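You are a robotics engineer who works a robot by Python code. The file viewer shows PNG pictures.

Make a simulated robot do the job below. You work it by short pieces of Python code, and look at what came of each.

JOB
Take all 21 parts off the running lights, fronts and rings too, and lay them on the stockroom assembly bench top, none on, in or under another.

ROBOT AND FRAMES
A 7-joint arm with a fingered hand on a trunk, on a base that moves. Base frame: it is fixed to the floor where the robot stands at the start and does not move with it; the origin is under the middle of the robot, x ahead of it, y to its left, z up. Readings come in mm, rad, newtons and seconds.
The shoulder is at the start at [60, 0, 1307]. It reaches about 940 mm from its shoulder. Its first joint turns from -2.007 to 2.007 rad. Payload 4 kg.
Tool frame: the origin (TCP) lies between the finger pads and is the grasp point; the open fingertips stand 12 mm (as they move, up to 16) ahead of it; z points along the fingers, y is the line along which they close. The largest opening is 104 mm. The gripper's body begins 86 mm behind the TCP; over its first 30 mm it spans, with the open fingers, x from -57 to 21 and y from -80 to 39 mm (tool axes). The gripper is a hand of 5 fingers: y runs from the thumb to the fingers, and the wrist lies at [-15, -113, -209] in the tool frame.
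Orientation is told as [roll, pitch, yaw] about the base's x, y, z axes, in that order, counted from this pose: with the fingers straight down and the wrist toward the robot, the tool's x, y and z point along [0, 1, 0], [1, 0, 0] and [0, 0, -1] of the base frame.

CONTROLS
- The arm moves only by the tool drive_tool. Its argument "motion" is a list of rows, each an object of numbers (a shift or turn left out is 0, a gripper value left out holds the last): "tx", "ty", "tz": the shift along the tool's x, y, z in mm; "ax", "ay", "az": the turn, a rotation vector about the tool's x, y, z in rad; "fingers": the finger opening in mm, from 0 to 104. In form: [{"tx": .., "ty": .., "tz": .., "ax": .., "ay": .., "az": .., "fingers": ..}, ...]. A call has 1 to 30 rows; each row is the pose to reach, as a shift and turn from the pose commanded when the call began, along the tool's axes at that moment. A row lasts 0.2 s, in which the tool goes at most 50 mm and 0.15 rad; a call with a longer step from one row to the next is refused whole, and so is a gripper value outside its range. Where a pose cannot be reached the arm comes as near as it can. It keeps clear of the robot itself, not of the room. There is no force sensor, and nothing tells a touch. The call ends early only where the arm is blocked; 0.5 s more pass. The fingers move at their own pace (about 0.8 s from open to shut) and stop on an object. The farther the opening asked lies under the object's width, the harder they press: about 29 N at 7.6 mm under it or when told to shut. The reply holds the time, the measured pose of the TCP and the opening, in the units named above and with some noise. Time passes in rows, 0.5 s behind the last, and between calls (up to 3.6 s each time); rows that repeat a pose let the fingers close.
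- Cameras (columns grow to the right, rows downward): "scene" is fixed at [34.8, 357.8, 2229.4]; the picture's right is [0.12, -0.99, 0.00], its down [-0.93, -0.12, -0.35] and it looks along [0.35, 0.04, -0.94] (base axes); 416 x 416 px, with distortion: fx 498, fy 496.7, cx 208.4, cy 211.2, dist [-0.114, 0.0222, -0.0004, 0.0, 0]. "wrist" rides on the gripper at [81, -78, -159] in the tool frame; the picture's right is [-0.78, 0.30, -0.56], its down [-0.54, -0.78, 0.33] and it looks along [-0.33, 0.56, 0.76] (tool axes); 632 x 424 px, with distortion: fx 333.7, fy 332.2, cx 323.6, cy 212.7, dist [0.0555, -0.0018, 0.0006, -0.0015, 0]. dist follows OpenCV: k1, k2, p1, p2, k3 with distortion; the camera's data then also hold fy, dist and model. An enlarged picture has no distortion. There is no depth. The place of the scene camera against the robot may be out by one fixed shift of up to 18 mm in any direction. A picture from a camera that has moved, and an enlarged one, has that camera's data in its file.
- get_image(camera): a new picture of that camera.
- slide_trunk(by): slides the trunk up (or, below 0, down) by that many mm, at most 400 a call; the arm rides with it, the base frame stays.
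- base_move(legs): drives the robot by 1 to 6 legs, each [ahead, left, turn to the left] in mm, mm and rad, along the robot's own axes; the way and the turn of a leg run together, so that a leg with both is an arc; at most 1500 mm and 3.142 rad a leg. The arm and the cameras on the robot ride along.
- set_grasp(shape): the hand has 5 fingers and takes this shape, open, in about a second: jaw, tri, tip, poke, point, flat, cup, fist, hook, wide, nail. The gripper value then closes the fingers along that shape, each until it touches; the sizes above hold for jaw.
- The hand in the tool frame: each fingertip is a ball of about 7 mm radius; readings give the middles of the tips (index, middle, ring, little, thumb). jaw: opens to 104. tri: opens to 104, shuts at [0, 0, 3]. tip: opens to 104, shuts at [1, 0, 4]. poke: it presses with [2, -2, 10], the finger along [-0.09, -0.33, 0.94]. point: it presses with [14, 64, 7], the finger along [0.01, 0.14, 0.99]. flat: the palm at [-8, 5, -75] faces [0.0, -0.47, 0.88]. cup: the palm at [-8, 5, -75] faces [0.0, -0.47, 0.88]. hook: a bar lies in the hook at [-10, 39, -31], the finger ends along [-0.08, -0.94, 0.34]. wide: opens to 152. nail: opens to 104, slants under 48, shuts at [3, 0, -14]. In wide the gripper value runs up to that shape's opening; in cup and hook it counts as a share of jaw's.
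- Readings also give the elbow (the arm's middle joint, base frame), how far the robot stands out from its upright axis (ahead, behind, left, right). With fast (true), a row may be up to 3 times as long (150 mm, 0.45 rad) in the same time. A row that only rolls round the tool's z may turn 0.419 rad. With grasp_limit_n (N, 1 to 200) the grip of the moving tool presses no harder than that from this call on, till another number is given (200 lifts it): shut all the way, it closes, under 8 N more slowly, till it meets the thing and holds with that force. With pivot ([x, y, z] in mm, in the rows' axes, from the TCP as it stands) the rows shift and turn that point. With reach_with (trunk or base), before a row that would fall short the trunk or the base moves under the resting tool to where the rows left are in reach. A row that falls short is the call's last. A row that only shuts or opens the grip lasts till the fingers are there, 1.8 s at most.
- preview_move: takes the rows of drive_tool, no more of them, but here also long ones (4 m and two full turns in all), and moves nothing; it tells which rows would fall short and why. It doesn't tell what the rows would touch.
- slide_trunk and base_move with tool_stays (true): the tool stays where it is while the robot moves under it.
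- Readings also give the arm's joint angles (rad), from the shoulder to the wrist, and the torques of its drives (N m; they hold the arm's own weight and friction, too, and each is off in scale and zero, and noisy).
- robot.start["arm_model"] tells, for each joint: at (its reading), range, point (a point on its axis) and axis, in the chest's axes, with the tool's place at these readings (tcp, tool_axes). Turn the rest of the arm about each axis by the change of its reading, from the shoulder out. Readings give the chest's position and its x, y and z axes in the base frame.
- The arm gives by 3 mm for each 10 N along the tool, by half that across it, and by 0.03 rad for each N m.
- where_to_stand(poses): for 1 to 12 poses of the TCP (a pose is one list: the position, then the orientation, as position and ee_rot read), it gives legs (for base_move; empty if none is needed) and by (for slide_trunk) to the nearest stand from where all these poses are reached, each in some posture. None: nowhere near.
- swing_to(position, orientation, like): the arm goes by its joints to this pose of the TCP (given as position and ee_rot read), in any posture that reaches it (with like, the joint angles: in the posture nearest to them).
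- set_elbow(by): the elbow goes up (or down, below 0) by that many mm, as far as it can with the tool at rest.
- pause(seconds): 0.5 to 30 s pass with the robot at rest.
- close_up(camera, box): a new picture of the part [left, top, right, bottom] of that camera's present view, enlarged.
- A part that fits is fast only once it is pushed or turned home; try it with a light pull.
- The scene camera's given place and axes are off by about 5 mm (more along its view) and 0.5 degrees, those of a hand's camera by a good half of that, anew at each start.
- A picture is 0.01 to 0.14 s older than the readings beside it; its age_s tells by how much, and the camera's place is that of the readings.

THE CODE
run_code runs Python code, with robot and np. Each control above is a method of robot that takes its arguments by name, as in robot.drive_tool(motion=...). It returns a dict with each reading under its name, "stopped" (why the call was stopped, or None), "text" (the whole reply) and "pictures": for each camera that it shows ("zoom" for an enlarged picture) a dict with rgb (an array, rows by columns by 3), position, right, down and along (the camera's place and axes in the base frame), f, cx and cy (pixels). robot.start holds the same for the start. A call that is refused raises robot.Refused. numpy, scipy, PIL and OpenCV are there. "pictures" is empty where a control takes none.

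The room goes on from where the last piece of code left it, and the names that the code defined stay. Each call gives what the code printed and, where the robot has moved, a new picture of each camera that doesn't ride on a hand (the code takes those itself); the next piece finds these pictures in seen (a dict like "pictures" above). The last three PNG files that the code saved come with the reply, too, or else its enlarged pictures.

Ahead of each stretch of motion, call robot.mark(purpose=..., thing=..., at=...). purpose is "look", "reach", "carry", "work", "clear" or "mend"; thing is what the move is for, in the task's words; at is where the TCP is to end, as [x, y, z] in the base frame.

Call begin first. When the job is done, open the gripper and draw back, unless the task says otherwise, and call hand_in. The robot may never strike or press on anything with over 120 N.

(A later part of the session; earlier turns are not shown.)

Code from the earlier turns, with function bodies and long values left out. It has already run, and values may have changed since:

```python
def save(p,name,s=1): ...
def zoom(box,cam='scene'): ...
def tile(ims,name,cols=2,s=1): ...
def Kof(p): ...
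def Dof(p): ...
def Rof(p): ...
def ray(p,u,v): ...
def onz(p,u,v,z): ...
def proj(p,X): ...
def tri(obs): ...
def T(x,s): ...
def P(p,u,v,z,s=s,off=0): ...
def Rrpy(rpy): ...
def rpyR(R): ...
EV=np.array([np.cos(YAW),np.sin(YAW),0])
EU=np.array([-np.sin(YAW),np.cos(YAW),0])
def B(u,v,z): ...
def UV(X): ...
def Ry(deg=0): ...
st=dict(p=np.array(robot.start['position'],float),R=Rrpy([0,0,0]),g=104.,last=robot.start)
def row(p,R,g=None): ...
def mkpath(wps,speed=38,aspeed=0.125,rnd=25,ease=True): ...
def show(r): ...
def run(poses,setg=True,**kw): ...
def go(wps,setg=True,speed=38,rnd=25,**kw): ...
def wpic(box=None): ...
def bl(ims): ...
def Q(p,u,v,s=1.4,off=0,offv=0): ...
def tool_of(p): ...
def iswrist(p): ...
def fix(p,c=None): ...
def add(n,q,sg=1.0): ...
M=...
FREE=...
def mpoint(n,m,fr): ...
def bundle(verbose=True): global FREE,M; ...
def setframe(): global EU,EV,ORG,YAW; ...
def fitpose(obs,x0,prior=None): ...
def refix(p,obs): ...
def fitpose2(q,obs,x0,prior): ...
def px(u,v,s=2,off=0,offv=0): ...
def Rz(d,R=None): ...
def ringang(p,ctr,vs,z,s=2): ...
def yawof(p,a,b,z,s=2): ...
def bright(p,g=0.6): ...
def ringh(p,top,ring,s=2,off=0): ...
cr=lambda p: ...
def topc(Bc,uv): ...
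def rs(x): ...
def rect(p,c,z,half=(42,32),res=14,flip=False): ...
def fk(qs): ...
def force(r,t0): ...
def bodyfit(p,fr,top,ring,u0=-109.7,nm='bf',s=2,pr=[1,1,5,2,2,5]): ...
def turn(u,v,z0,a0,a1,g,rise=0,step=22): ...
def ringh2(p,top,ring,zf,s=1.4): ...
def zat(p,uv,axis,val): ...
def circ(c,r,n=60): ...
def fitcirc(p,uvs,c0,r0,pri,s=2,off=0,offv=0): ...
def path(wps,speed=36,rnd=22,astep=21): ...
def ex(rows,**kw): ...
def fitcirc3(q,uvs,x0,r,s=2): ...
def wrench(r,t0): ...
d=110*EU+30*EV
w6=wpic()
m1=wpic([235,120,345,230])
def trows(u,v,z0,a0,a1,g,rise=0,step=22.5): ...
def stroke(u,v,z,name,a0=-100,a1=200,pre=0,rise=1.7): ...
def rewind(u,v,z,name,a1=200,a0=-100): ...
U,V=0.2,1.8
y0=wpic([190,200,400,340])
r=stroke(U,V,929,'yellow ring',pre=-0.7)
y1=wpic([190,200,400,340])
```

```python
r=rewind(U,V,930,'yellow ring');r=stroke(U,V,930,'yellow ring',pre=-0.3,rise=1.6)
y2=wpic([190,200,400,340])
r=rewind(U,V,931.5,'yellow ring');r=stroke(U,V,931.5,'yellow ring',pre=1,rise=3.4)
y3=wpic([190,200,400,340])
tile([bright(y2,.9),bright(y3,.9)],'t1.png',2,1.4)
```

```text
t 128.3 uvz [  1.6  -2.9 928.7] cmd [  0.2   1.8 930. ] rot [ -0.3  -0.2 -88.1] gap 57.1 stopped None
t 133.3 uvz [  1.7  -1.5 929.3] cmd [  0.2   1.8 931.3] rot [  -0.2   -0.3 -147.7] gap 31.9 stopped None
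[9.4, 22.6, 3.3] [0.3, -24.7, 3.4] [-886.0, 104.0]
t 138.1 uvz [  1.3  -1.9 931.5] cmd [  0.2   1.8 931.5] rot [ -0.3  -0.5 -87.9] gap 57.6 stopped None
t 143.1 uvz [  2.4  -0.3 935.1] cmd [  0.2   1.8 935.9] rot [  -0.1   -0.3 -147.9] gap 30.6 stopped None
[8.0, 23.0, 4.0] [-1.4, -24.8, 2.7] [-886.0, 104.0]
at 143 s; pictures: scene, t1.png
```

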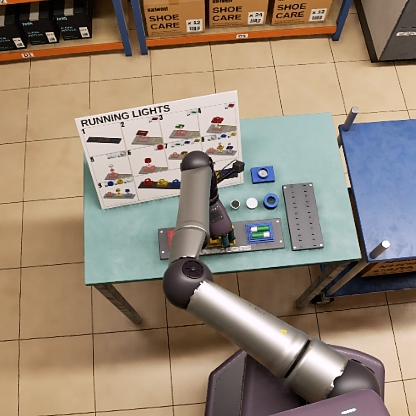

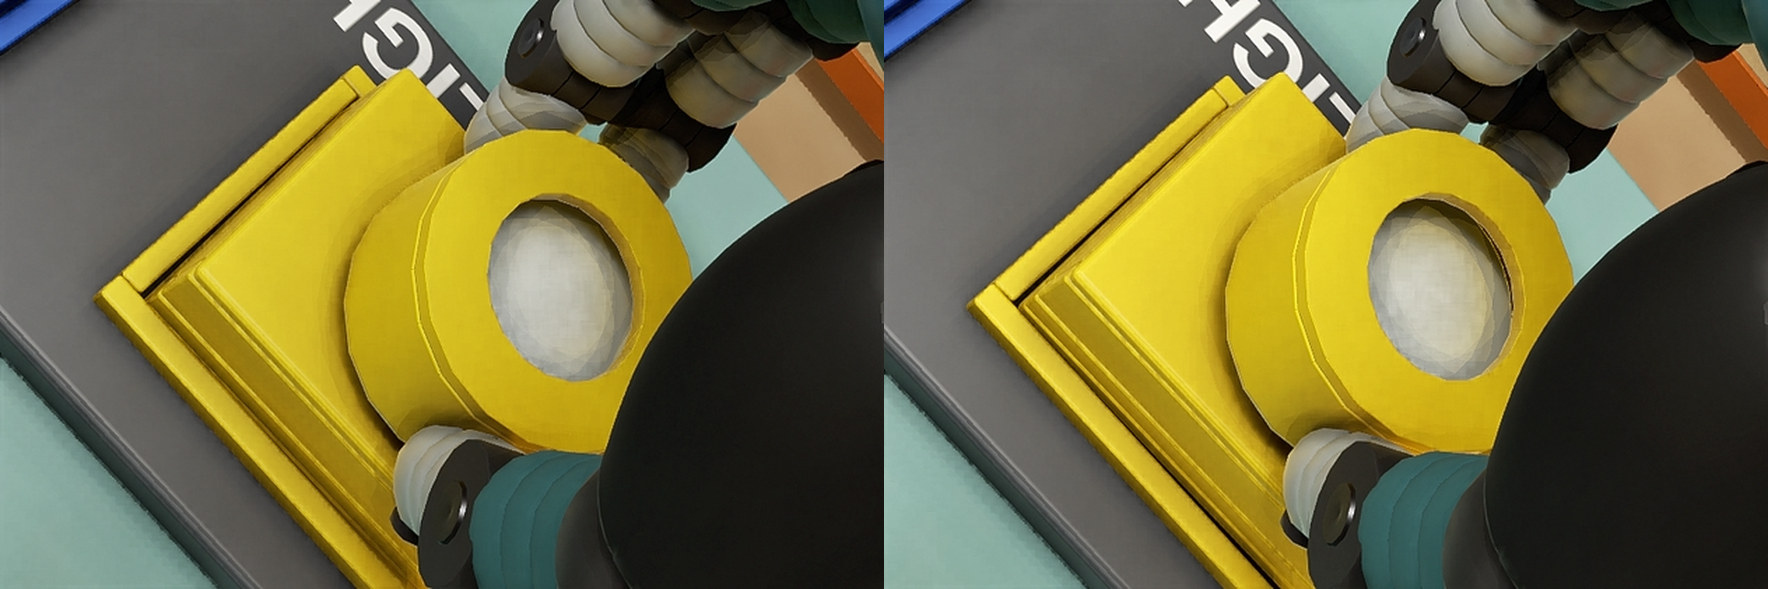

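```python
t=robot.preview_move(motion=[row(B(U,V,936),Ry(a)) for a in range(210,301,10)])['text'];print(t)
print(st['last']['text'])
```

```text
every row is in reach
fingertips at the last pose, as now bent (base frame): [[485.0, 365.0, 931.0], [472.0, 353.0, 931.0], [442.0, 363.0, 1001.0], [432.0, 356.0, 1006.0], [446.0, 394.0, 932.0]]
t: 143.1
position: [463.5, 377.8, 935.1]
ee_rot: [-0.001, -0.006, -2.582]
finger_gap: 30.6
shape: tri
fingertips: [[8.0, 23.0, 4.0], [-9.7, 23.7, 4.3], [-24.9, -4.2, -65.5], [-37.3, -6.3, -71.4], [-1.4, -24.8, 2.7]]
joint angles: [-1.068, 1.62, -1.093, 1.019, -2.07, -1.73, -0.433]
joint torques: [-2.0, -17.24, -4.56, -2.16, -0.89, -0.75, -0.09]
elbow: [234.7, 420.1, 1290.3]
joints allow a turn about the tool's z of: [6.283, -2.793]
trunk travel left (down, up): [-886.0, 104.0]
robot x, y, heading: [5.9, 109.4, 0.001]
stands out: [607.0, 276.0, 386.0, 276.0]
chest position: [7.9, 114.5, 1307.3]
chest axes: [[1.0, 0.0023, -0.0016], [-0.0023, 1.0, -0.0023], [0.0016, 0.0023, 1.0]]
at 143 s; pictures: scene
```

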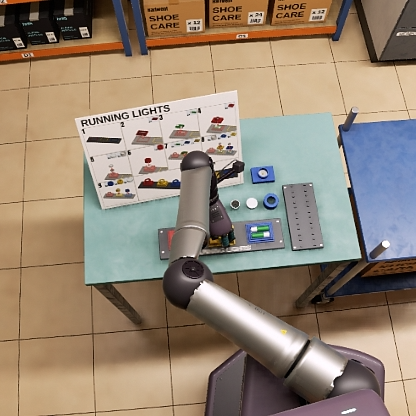

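```python
robot.mark(purpose='work',thing='yellow ring',at=list(B(-0.8,2.3,937)))
r=ex(trows(-0.6,2.3,936.3,200,260,0,0.9));print(r['joint angles'],r['elbow'])
y4=wpic([190,200,400,340])
tile([bright(y3,.9),bright(y4,.9)],'t1.png',2,1.4)
```

```text
t 144.4 uvz [  1.3  -1.7 935. ] cmd [ -0.6   2.3 937.2] rot [ -0.2   0.  -87.8] gap 29.0 stopped None
[-1.4, 1.613, -1.154, 1.316, -2.314, -1.276, -1.274] [124.6, 455.1, 1286.1]
at 144 s; pictures: scene, t1.png
```

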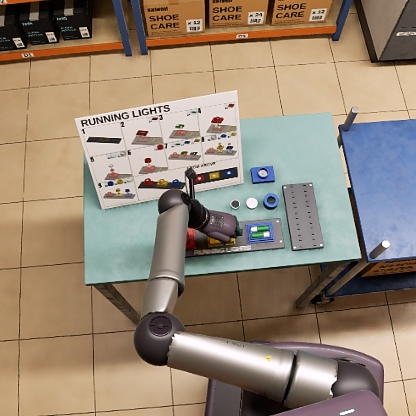

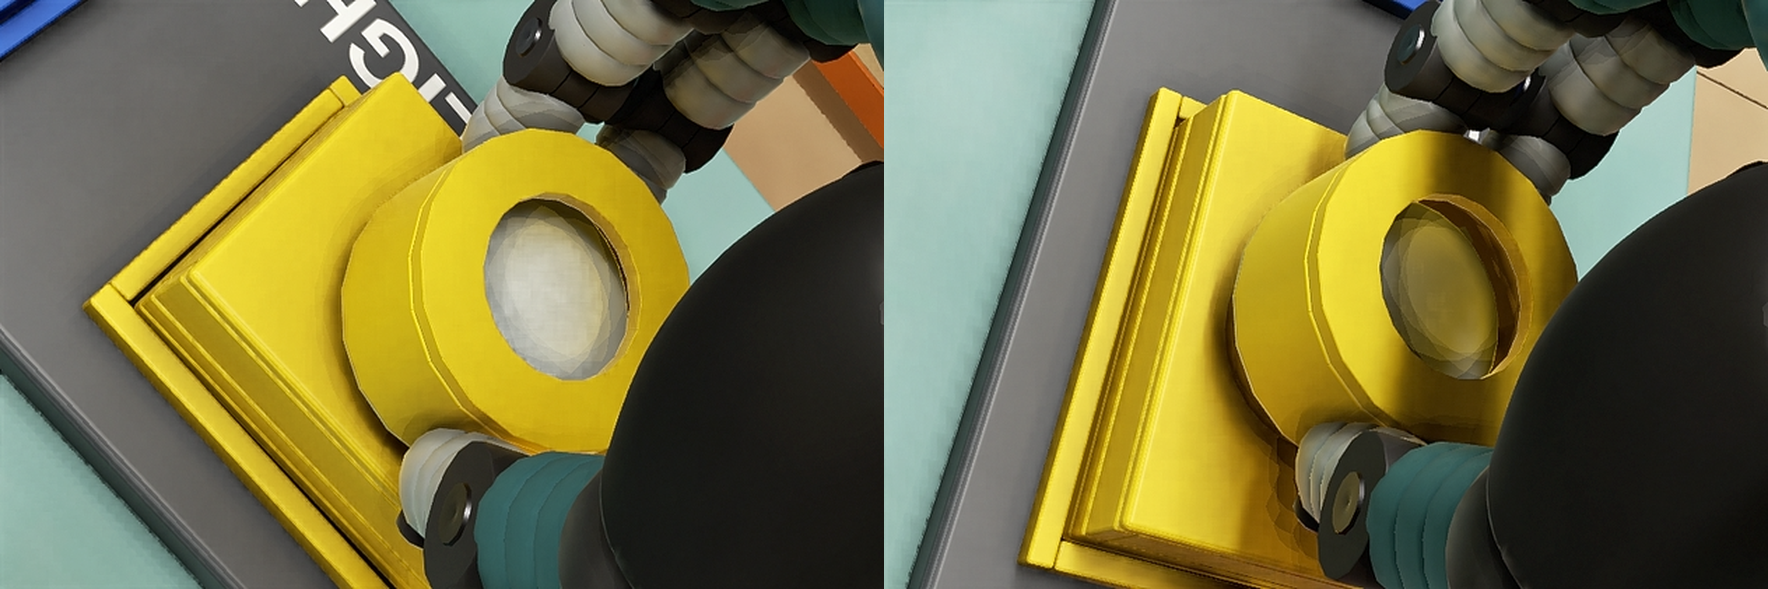

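```python
print(r['fingertips'])
robot.mark(purpose='carry',thing='yellow ring',at=list(B(0,92,893)))
r=ex([(-0.6,1.2,938,260,0),(-0.6,1.0,941,260,0),(-0.6,1.0,946,260,0),(-0.6,1,953,260,0),(-0.6,1,962,260,0)]);print(r['fingertips'])
y5=wpic([170,200,410,360]);save(bright(y5,.9),'t1.png',2)
```

```text
[[8.7, 21.1, 4.5], [-8.8, 21.5, 3.0], [-24.9, -4.2, -65.5], [-35.5, -6.2, -70.9], [-0.2, -23.9, 2.1]]
t 145.9 uvz [  1.7  -1.2 961.6] cmd [ -0.6   1.  962. ] rot [  0.   -0.1 -87.8] gap 29.9 stopped None
[[8.7, 21.1, 4.5], [-8.8, 21.5, 3.0], [-24.9, -4.2, -65.5], [-35.5, -6.2, -70.9], [-0.2, -23.9, 2.1]]
at 146 s; pictures: scene, t1.png
```

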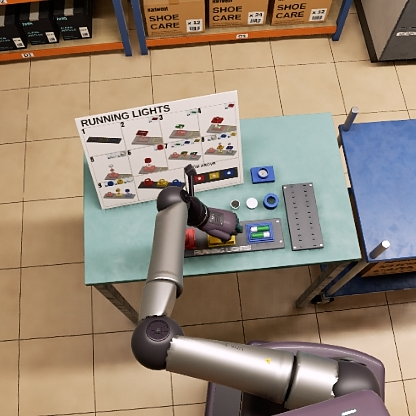

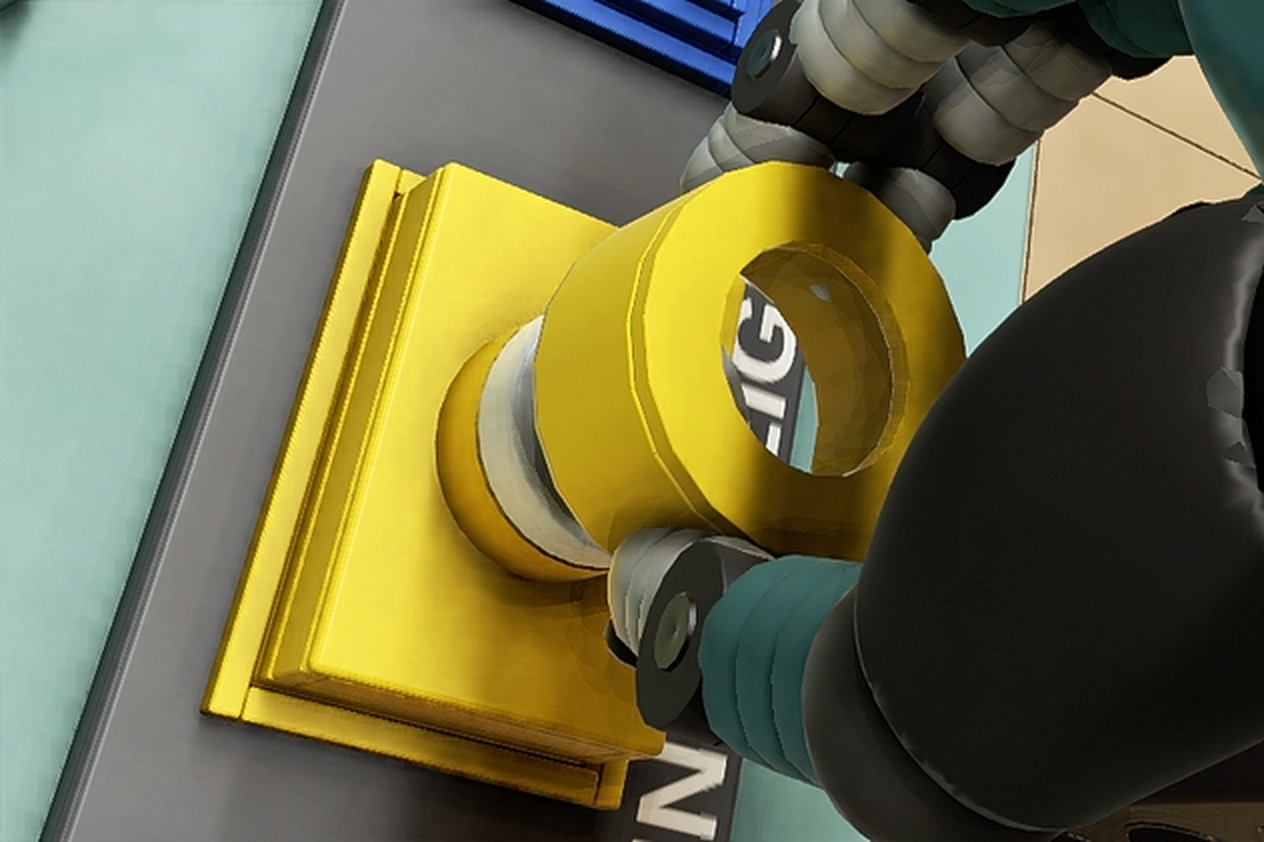

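```python
def sync(r,k=0.7):
    d=np.array(r['position'])-st['p'];st['p']=st['p']+k*d
st['p']=st['p']+1.8*EU-1.6*EV
r=ex(path([(1,15,968,120),(3,92,950,8),(3,92,898,0)],astep=17)+[(3,92,894,0,0),(3,92,892,0,0)],fast=True)
y6=wpic([190,190,400,330])
robot.mark(purpose='clear',thing='yellow ring',at=list(B(3,92,940)))
r=ex([(3,92,893,0,50),(3,92,896,0,55)])
y7=wpic([190,190,400,330])
robot.mark(purpose='reach',thing='yellow lens',at=list(B(0,0,936)))
r=ex(path([(3,92,950,0,55),(0.5,0.5,962,0,47),(0.5,0.5,936.3,0,46)],speed=32))
y8=wpic([200,205,380,325])
tile([bright(y6,.9),bright(y7,.9)],'t1.png',2,1);save(bright(y8,.9),'t2.png',2);print(UV(tool_of(y8)[0]))
```

```text
t 150.4 uvz [  0.8  90.2 892.5] cmd [  3.  92. 892.] rot [-0.1  0.2 11.9] gap 29.1 stopped None
t 151.5 uvz [  1.4  90.3 896.8] cmd [  3.  92. 896.] rot [-0.1  0.3 12.1] gap 53.7 stopped None
t 153.4 uvz [ -0.5   0.4 935.4] cmd [  0.5   0.5 936.3] rot [-0.2  0.3 12.1] gap 46.3 stopped None
[ -1.1  -0.1 936.3]
at 153 s; pictures: scene, t1.png, t2.png
```

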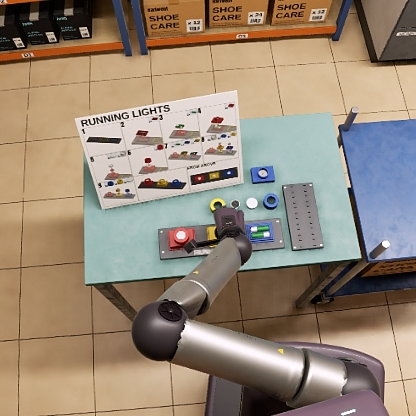

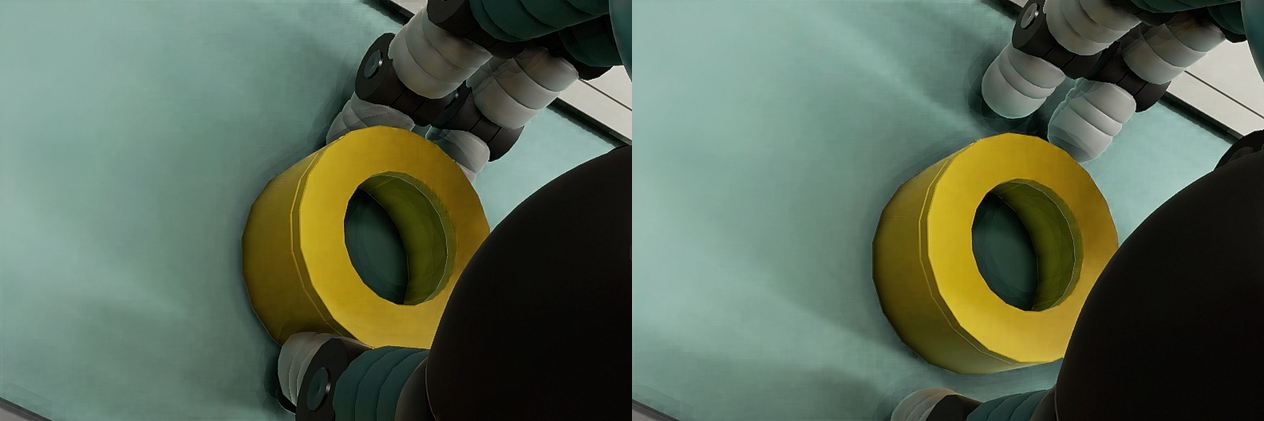

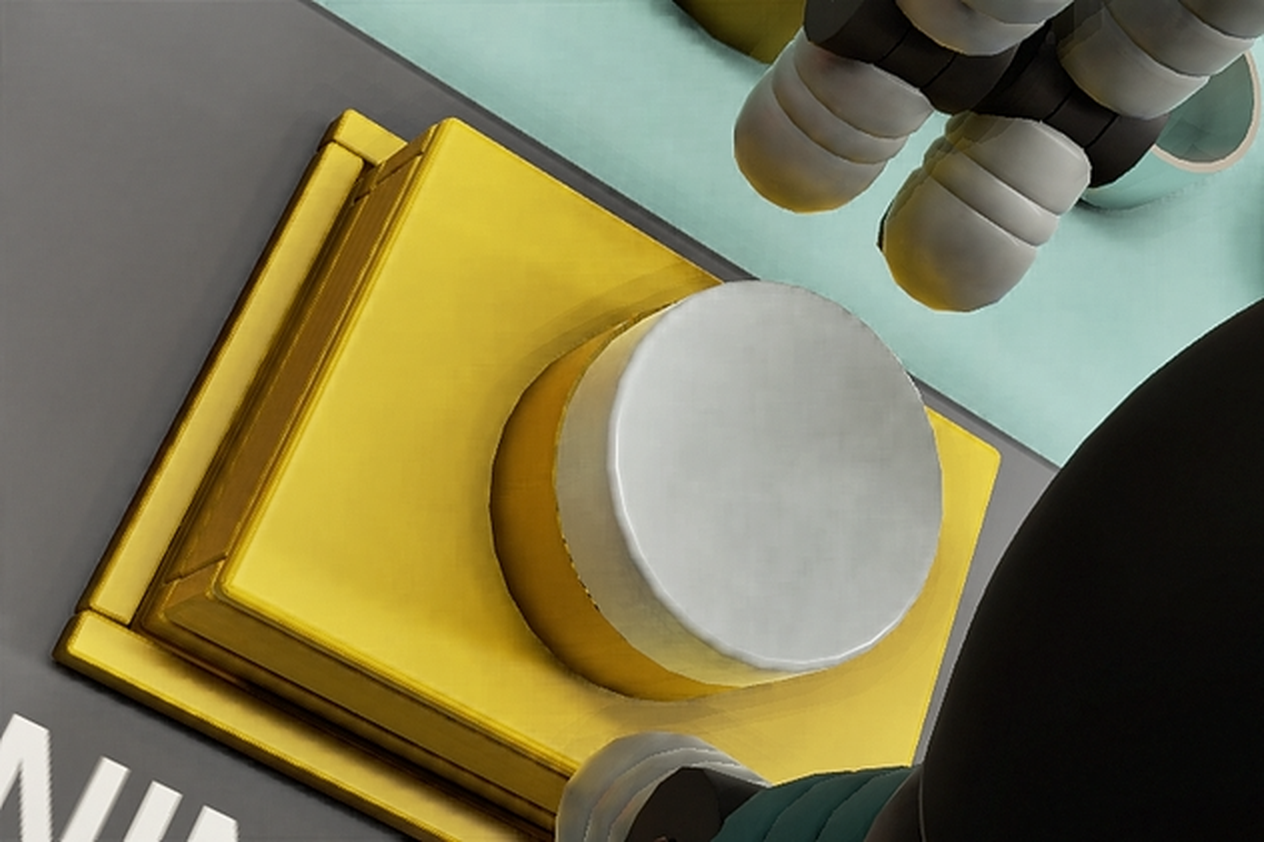

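```python
def take_lens(u,v,name,pu,pv):
    r=ex([(u,v,936.5,0,39),(u,v,936.5,0,0)],grasp_limit_n=7);g=r['finger_gap']
    robot.mark(purpose='carry',thing=name,at=list(B(pu,pv,892.5)))
    assert 22<g<30,g
    r=ex([(u,v,z,0,0) for z in (939.5,945)]+[(u,v,952,0,0)]);p1=wpic([200,205,380,325])
    assert 22<r['finger_gap']<30
    r=ex(path([(u+(pu-u)*.2,v+(pv-v)*.25,957),(pu,pv,935),(pu,pv,897)],speed=34)+[(pu,pv,894,0,0),(pu,pv,893,0,0)])
    robot.mark(purpose='clear',thing=name,at=list(B(pu,pv,940)))
    r=ex([(pu,pv,893.3,0,36),(pu,pv,895.5,0,42)]);p2=wpic([200,205,380,325]);return p1,p2
p1,p2=take_lens(1.6,0.4,'yellow lens',57,92)
robot.mark(purpose='reach',thing='yellow reflector',at=list(B(1,1,934)))
r=ex(path([(57,92,945,0,42),(1.2,1,958,0,40),(1.2,1,935,0,39)],speed=32))
y9=wpic([220,215,380,325]);print(UV(tool_of(y9)[0]))
tile([bright(p1,.9),bright(p2,.9)],'t1.png',2,1);save(bright(y9,.9),'t2.png',2)
```

```text
t 155.0 uvz [  0.4  -0.3 937.5] cmd [  1.6   0.4 936.5] rot [-0.1  0.5 12. ] gap 27.5 stopped None
t 156.2 uvz [  0.2  -0.8 951.8] cmd [  1.6   0.4 952. ] rot [-0.1  0.5 12. ] gap 26.9 stopped None
t 158.0 uvz [ 54.2  92.7 892.7] cmd [ 57.  92. 893.] rot [-0.2  0.1 12.1] gap 26.9 stopped None
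t 159.7 uvz [ 55.3  92.3 894.3] cmd [ 57.   92.  895.5] rot [-0.2  0.1 12.1] gap 42.7 stopped None
t 161.7 uvz [  1.5   0.4 935.4] cmd [  1.2   1.  935. ] rot [-0.2  0.1 12.1] gap 39.0 stopped None
[  0.9   0.9 935.7]
at 162 s; pictures: scene, t1.png, t2.png
```

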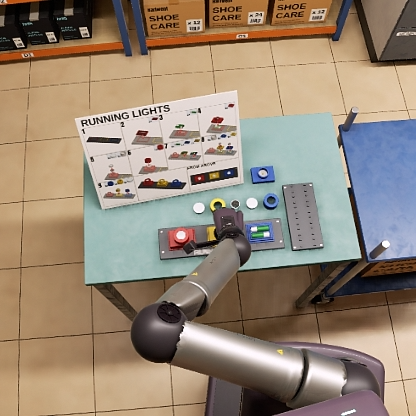

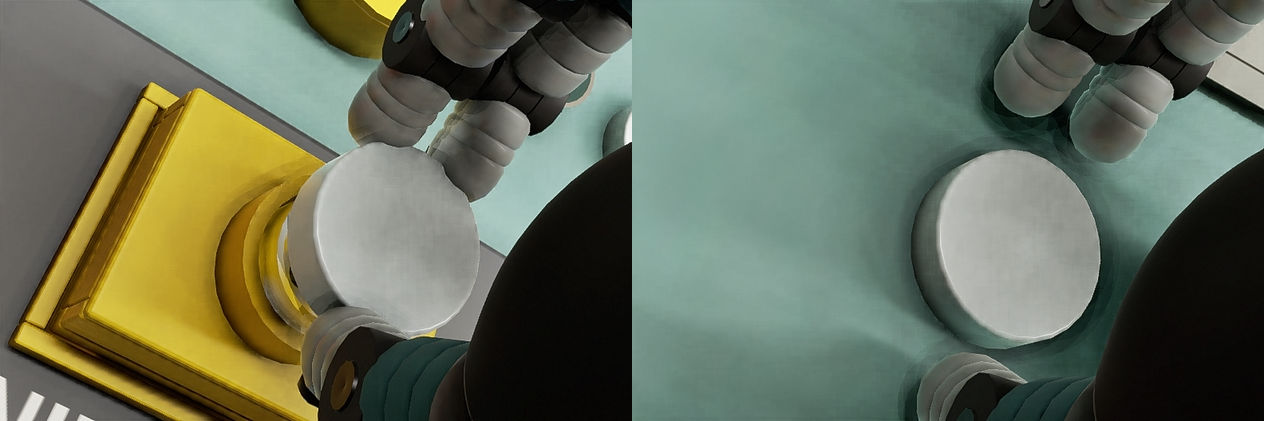

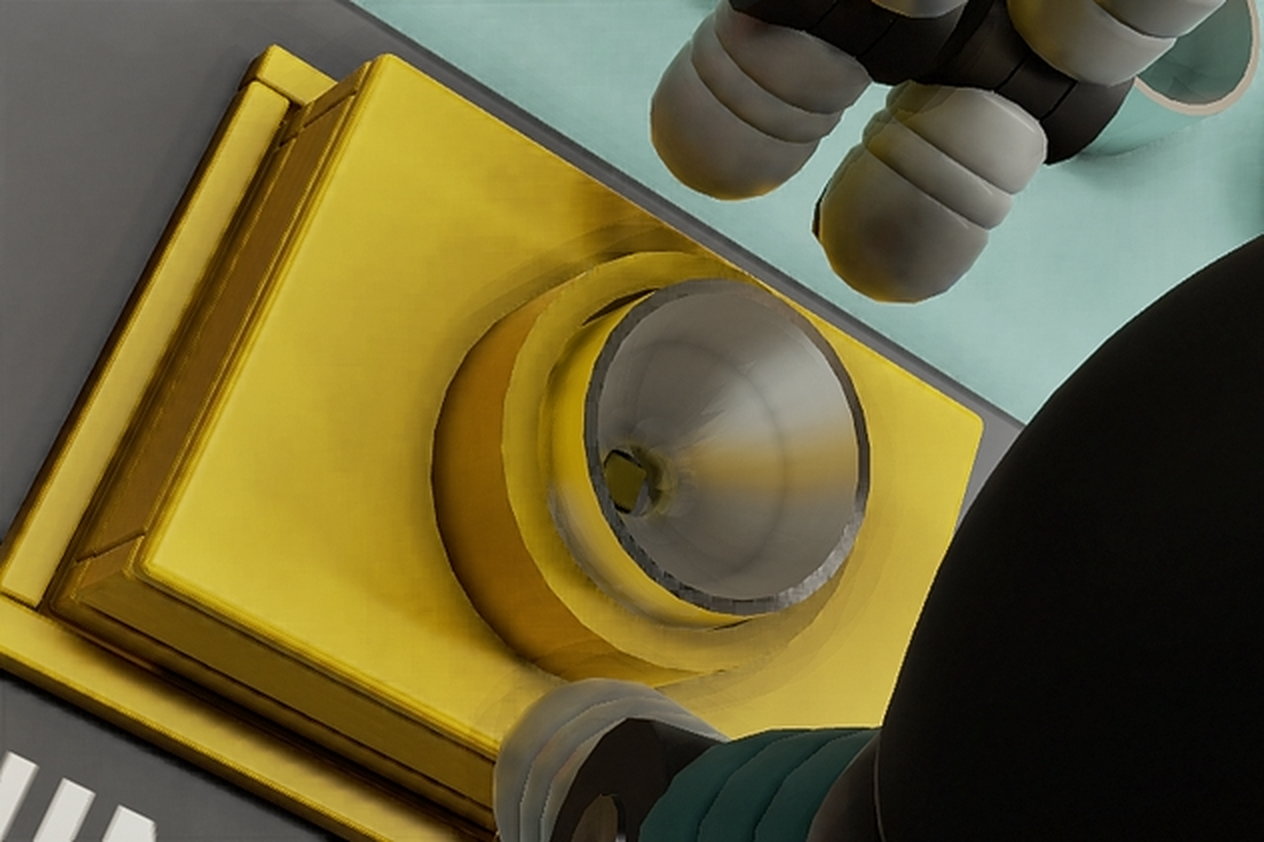

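```python
def rel(p,c):
    o=UV(tool_of(p)[0]);return np.array(c[:3])-o
c,f=fitcirc(y9,[(584,430),(600,355),(640,300),(715,278),(790,305),(850,380),(871,470),(850,560),(800,603),(740,614),(660,590),(605,520)],(0,0,931.2),12.85,[3,3,.7,.1]);print(c,f,rel(y9,c))
d=rel(y9,c);u,v,z=UV(st['p']);u+=d[0]-0.3;v+=d[1]+0.3
print(u,v)
r=ex([(u,v,932.6,0,36),(u,v,932.6,0,0)],grasp_limit_n=6);print(r['fingertips'])
y10=wpic([220,215,380,325])
robot.mark(purpose='carry',thing='yellow reflector',at=list(B(102,92,898)))
r=ex([(u,v,z,0,0) for z in (935,938,942,947,953)]);print(r['fingertips'])
y11=wpic([220,215,380,325]);tile([bright(y10,.9),bright(y11,.9)],'t1.png',2,1.4)
```

```text
[ -0.4   1.7 931.8  13. ] [-0.1 -0.1  0.2  0.1  0.  -0.2 -0.   0.3 -0.  -0.2  0.2  0. ] [-1.3  0.9 -3.8]
-0.39563140972991095 2.1552961253702745
t 163.2 uvz [ -0.6   0.  931.8] cmd [ -0.4   2.2 932.6] rot [-0.2  0.1 12.1] gap 25.0 stopped None
[[8.7, 18.5, 4.0], [-9.2, 16.9, 2.6], [-25.4, -6.8, -57.9], [-36.0, -8.6, -63.8], [-0.8, -21.7, 3.2]]
t 164.8 uvz [ -1.6   0.8 952.2] cmd [ -0.4   2.2 953. ] rot [-0.2  0.1 12.1] gap 20.1 stopped None
[[9.4, 15.8, 4.3], [-8.2, 14.4, 3.7], [-25.0, -5.7, -63.6], [-37.0, -6.5, -68.4], [-0.9, -19.0, 2.9]]
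at 165 s; pictures: scene, t1.png
```

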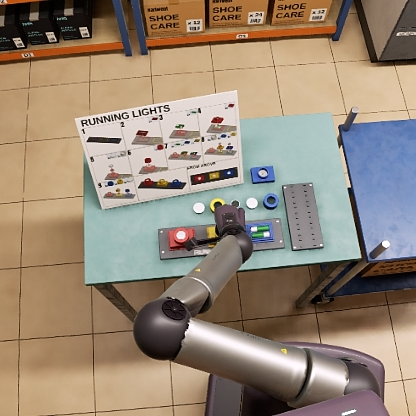

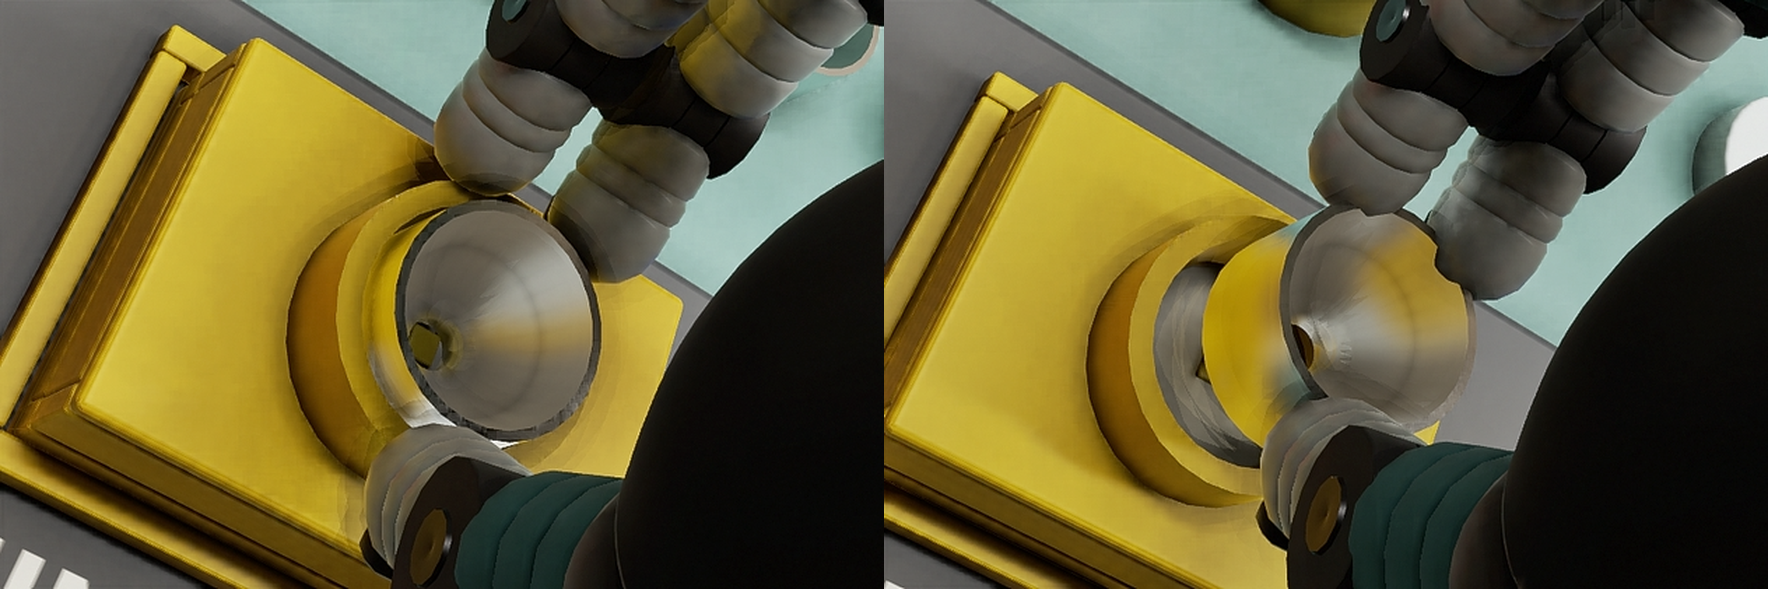

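```python
def put_refl(u,v,name,pu,pv):
    r=ex(path([(u+(pu-u)*.15,v+(pv-v)*.2,956),(pu,pv,932),(pu,pv,904)],speed=32)+[(pu,pv,900.5,0,0),(pu,pv,898.6,0,0)]);p1=wpic([200,205,380,325])
    robot.mark(purpose='clear',thing=name,at=list(B(pu,pv,940)))
    r=ex([(pu,pv,898.6,0,34),(pu,pv,900,0,38)]);p2=wpic([200,205,380,325]);return p1,p2
p1,p2=put_refl(u,v,'yellow reflector',103,91)
robot.mark(purpose='reach',thing='yellow front',at=list(B(0.5,1,911)))
r=ex(path([(103,91,945,0,40),(0.7,1.2,955,0,62),(0.7,1.2,911.5,0,60)],speed=34))
y12=wpic([215,200,365,320]);print(UV(tool_of(y12)[0]))
tile([bright(p1,.9),bright(p2,.9)],'t1.png',2,1);save(bright(y12,.9),'t2.png',2)
```

```text
t 166.9 uvz [101.7  90.3 900.4] cmd [103.   91.  898.6] rot [-0.1  0.  12.1] gap 18.0 stopped None
t 168.6 uvz [101.6  89.6 898.7] cmd [103.  91. 900.] rot [-0.2  0.1 12.1] gap 38.3 stopped None
t 170.7 uvz [ -1.   -1.3 911. ] cmd [  0.7   1.2 911.5] rot [-0.2  0.1 12.1] gap 59.5 stopped None
[ -1.6   0.3 910.1]
at 171 s; pictures: scene, t1.png, t2.png
```

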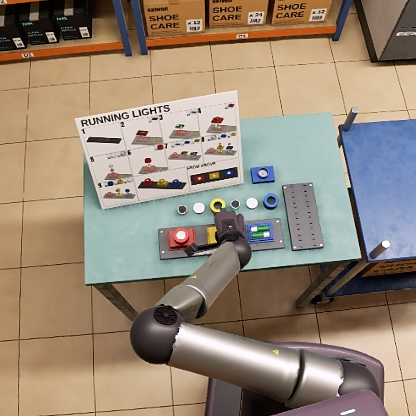

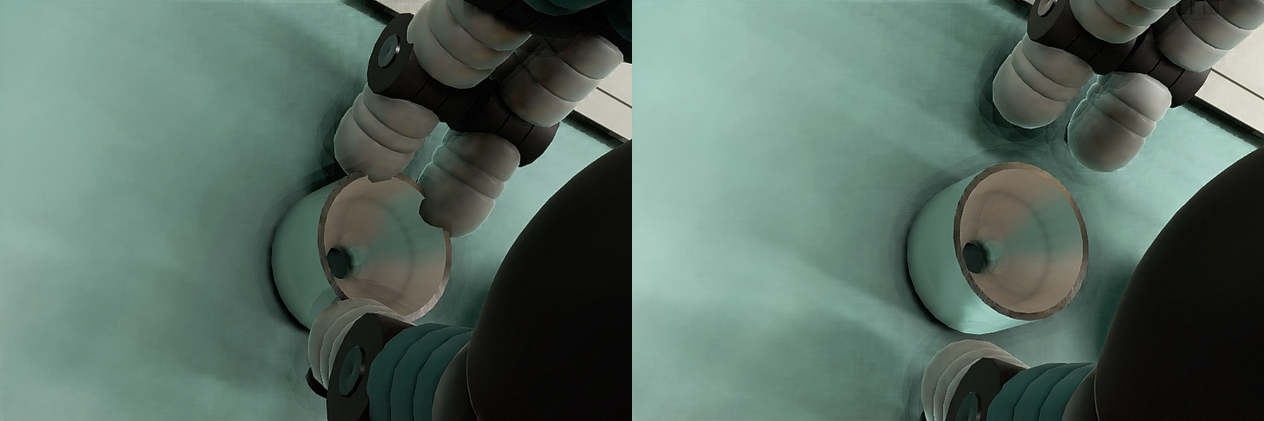

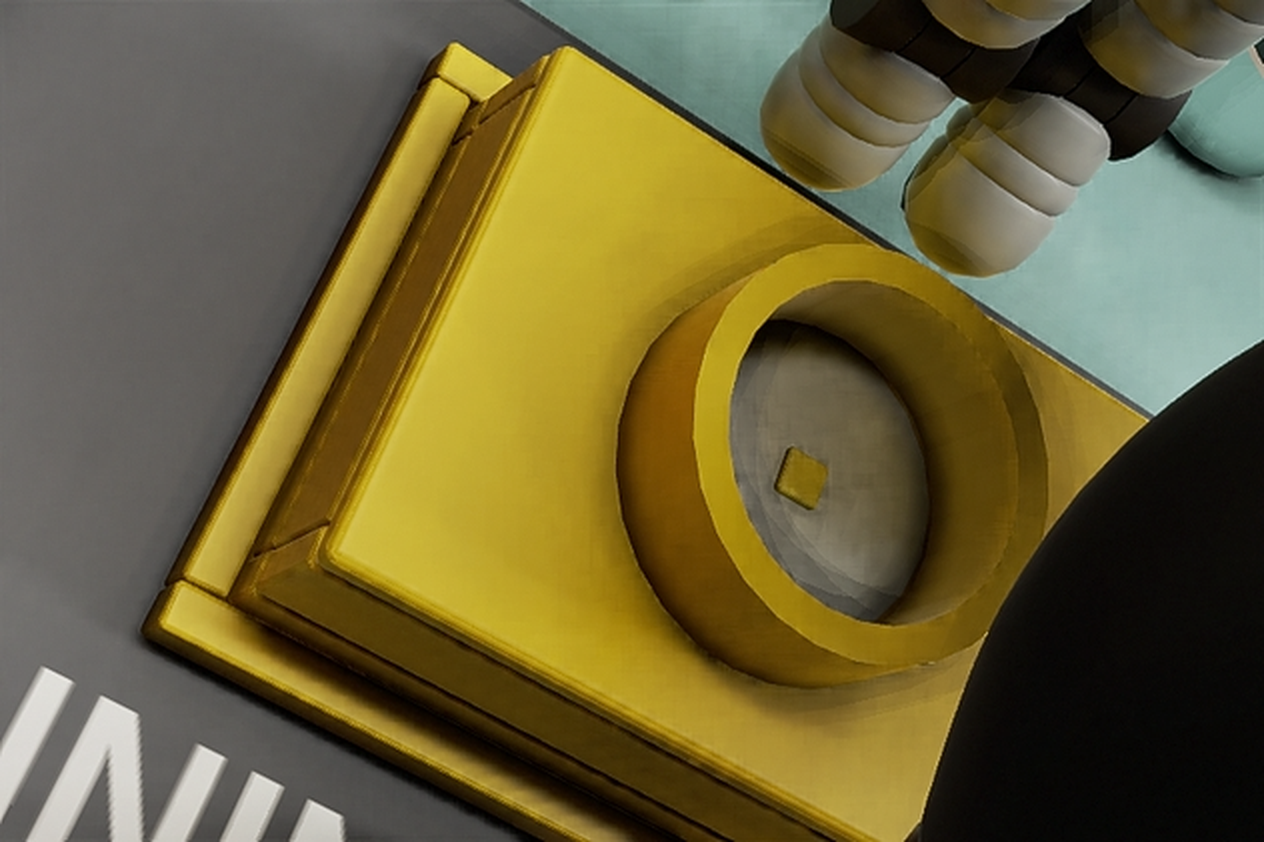

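```python
def unsnap(u,v,name,z=911.3):
    robot.mark(purpose='work',thing=name,at=list(B(u,v,z+7)))
    r=ex([(u,v,z,0,0)],grasp_limit_n=200);tq=np.array(r['joint torques']);print(r['fingertips'])
    r=ex([(u,v,z-1,2,0),(u,v,z-1,7,0),(u,v,z-.5,11.5,0),(u,v,z+1.5,12.5,0),(u-.2,v,z+4,13.5,0),(u-.4,v,z+5.5,14.7,0),(u-.6,v,z+7.3,15.5,0)]);print(r['fingertips'],wrench(r,tq))
    return wpic([215,200,365,320]),wpic([205,245,295,305])
U,V=1.6,1.6
pa,pb=unsnap(U,V,'yellow front');tile([bright(pa,.9),bright(pb,.9)],'t1.png',2,1.4)
```

```text
t 171.4 uvz [  0.7   0.1 910.6] cmd [  1.6   1.6 911.3] rot [-0.2  0.1 12.1] gap 46.4 stopped None
[[7.7, 28.4, 3.7], [-9.0, 28.8, 3.7], [-24.7, -7.2, -54.9], [-35.8, -9.2, -62.0], [-0.2, -30.8, 3.2]]
t 173.5 uvz [ -0.7  -0.3 914. ] cmd [  1.    1.6 918.6] rot [ 0.   0.5 26.3] gap 36.5 stopped None
[[6.9, 29.1, 4.4], [-9.7, 25.3, 3.9], [-25.2, -3.7, -66.1], [-36.7, -5.0, -70.3], [6.2, -27.7, 2.3]] (array([4.1, 0. , 4.5]), [-0.83, -0.17, 0.56])
at 173 s; pictures: scene, t1.png
```

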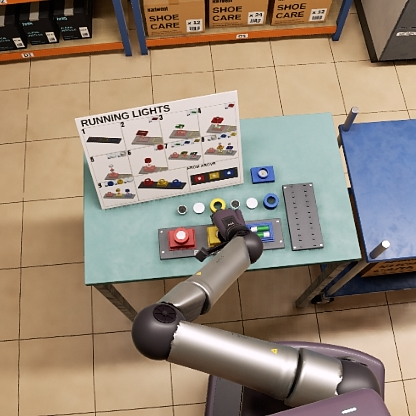

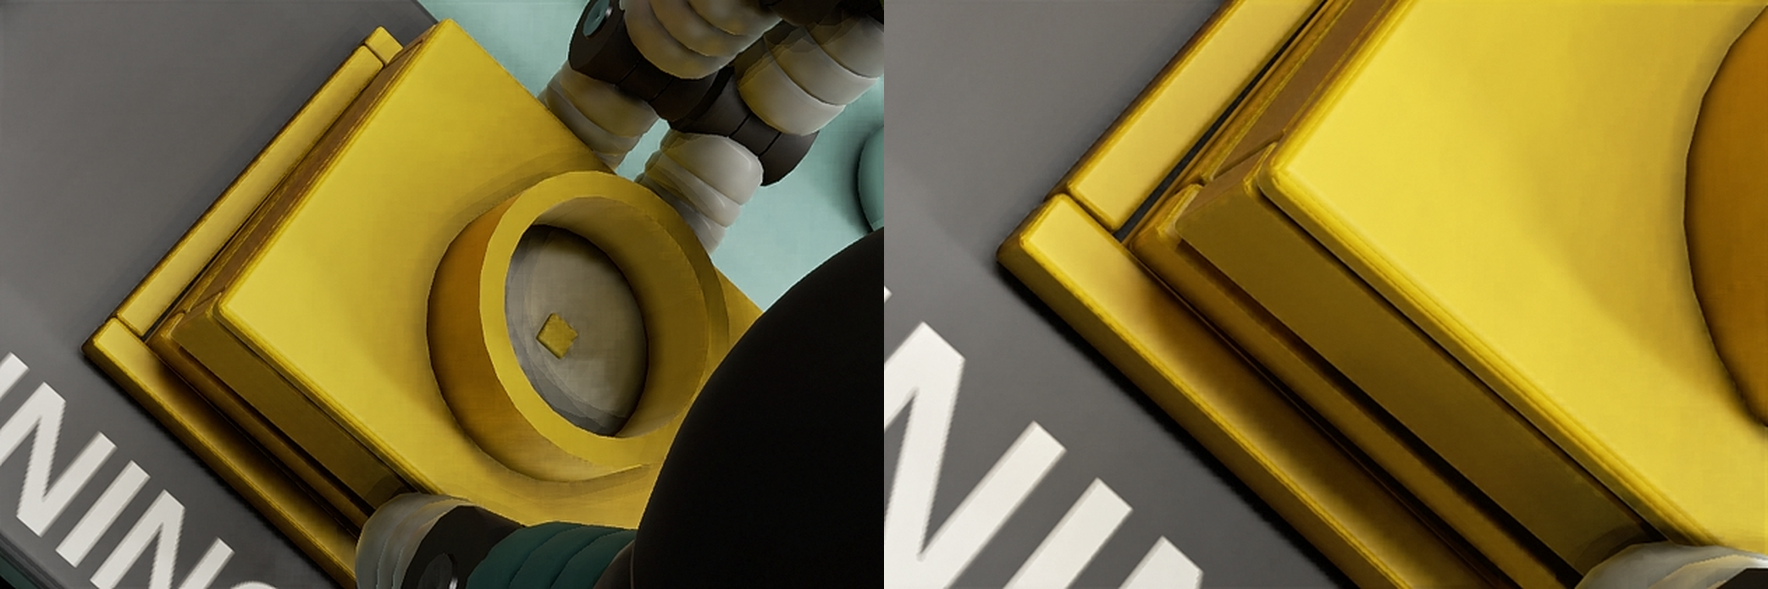

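```python
def lift_front(u,v,name,dest):
    r=ex([(u-.3,v,915.5,10,0),(u,v,913,5,0),(u,v,912.3,2,52),(u,v,912,0.7,52)])
    r=ex([(u,v,912,0.7,0)]*2,grasp_limit_n=9);print(r['fingertips'])
    robot.mark(purpose='carry',thing=name,at=list(B(*dest,893.3)))
    r=ex([(u,v,z,0.7,0) for z in (913.8,916.5,920.5,927)]);return wpic([190,200,390,340])
pa=lift_front(U,V,'yellow front',(-230,182));save(bright(pa,.9),'t1.png',2)
```

```text
t 174.9 uvz [  1.4  -0.1 910.6] cmd [  1.6   1.6 912. ] rot [-0.2  0.2 12.9] gap 54.0 stopped None
t 176.4 uvz [  1.   -0.2 910.5] cmd [  1.6   1.6 912. ] rot [-0.3  0.2 12.9] gap 43.5 stopped None
[[9.6, 27.5, 3.4], [-7.9, 27.9, 3.9], [-25.3, -7.2, -62.5], [-36.2, -8.5, -67.4], [-0.8, -29.2, 2.7]]
t 177.7 uvz [ -0.5   0.4 925.1] cmd [  1.6   1.6 927. ] rot [-0.2  0.2 12.9] gap 43.5 stopped None
at 178 s; pictures: scene, t1.png
```

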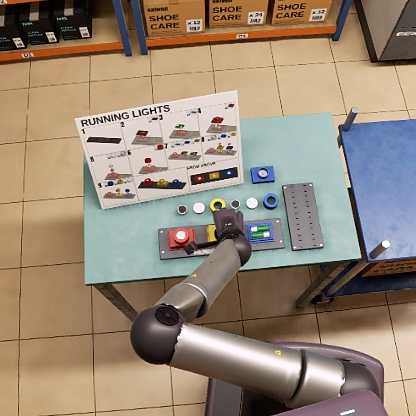

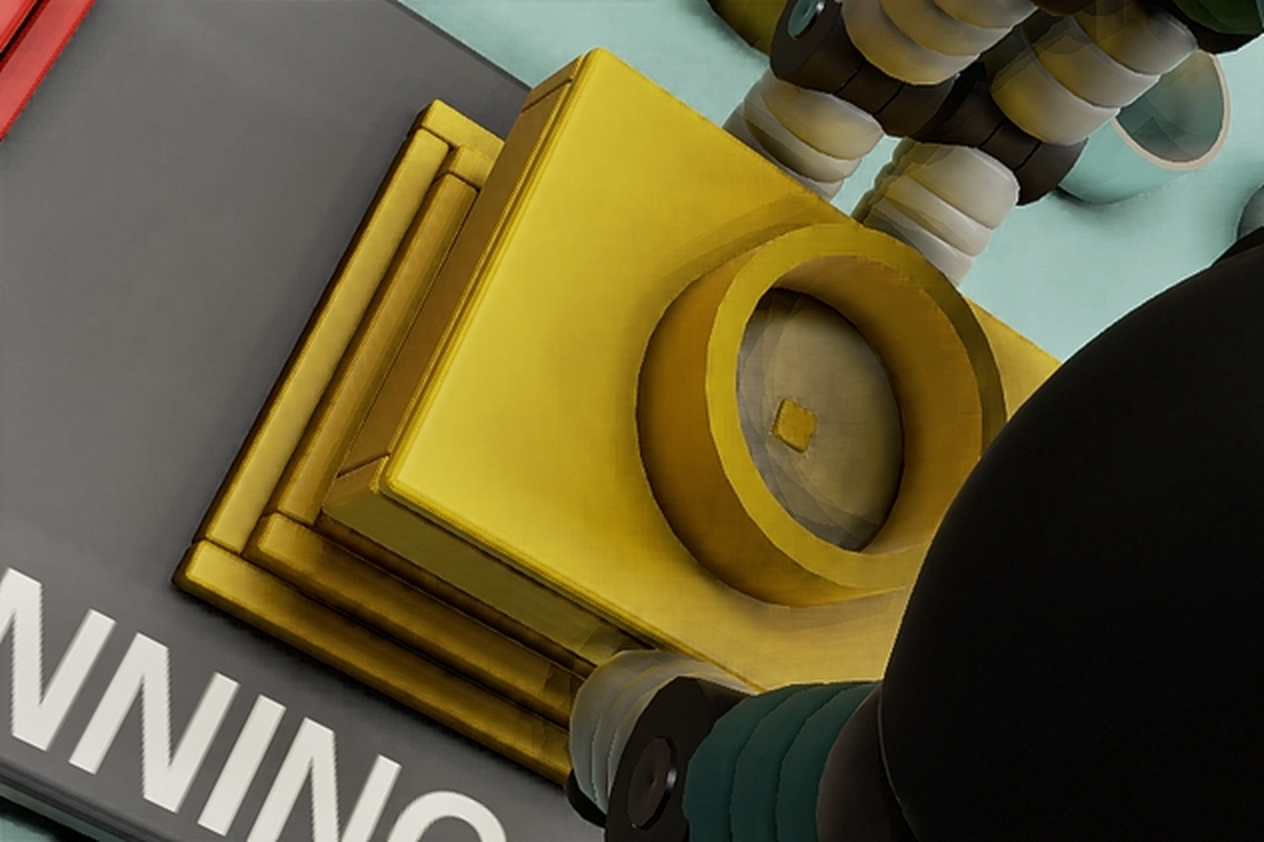

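```python
def put_flat(via,pu,pv,name,zp=893.3,a=0,g=62):
    r=ex(path(via+[(pu,pv,935,a),(pu,pv,zp+6)],speed=40)+[(pu,pv,zp+2.3,a,0),(pu,pv,zp,a,0)]);p1=wpic([190,190,400,330])
    robot.mark(purpose='clear',thing=name,at=list(B(pu,pv,940)))
    r=ex([(pu,pv,zp+.3,a,g-6),(pu,pv,zp+2,a,g)]);p2=wpic([190,190,400,330]);return p1,p2
p1,p2=put_flat([(U-8,V+5,950,0)],-292,196,'yellow front',zp=893)
sy=zoom([203,215,238,250])
robot.mark(purpose='reach',thing='red ring',at=list(B(110,0,929)))
U,V=111.3,1.3
r=ex(path([(-292,196,950,0,62),(-120,40,975,-15,60),(U,V,975,-100,58),(U,V,950,-100,57)],speed=46,astep=15),fast=True)
r0=wpic([190,200,400,340]);print(UV(tool_of(r0)[0]),r['joint angles'])
tile([bright(p1,.9),bright(p2,.9),sy],'t1.png',3,1);save(bright(r0,.9),'t2.png',2)
```

```text
t 181.0 uvz [-293.3  195.4  892.1] cmd [-292.  196.  893.] rot [-0.2  0.2 12.3] gap 42.9 stopped None
t 182.7 uvz [-293.1  193.8  893.6] cmd [-292.  196.  895.] rot [-0.2  0.3 12.3] gap 61.5 stopped None
t 186.1 uvz [111.8   0.  950.3] cmd [111.3   1.3 950. ] rot [ -0.1  -0.3 -87.9] gap 57.6 stopped None
[110.    1.1 949.5] [-1.049, 1.33, -0.232, 0.986, -0.166, 1.36, 2.546]
at 186 s; pictures: scene, t1.png, t2.png
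```

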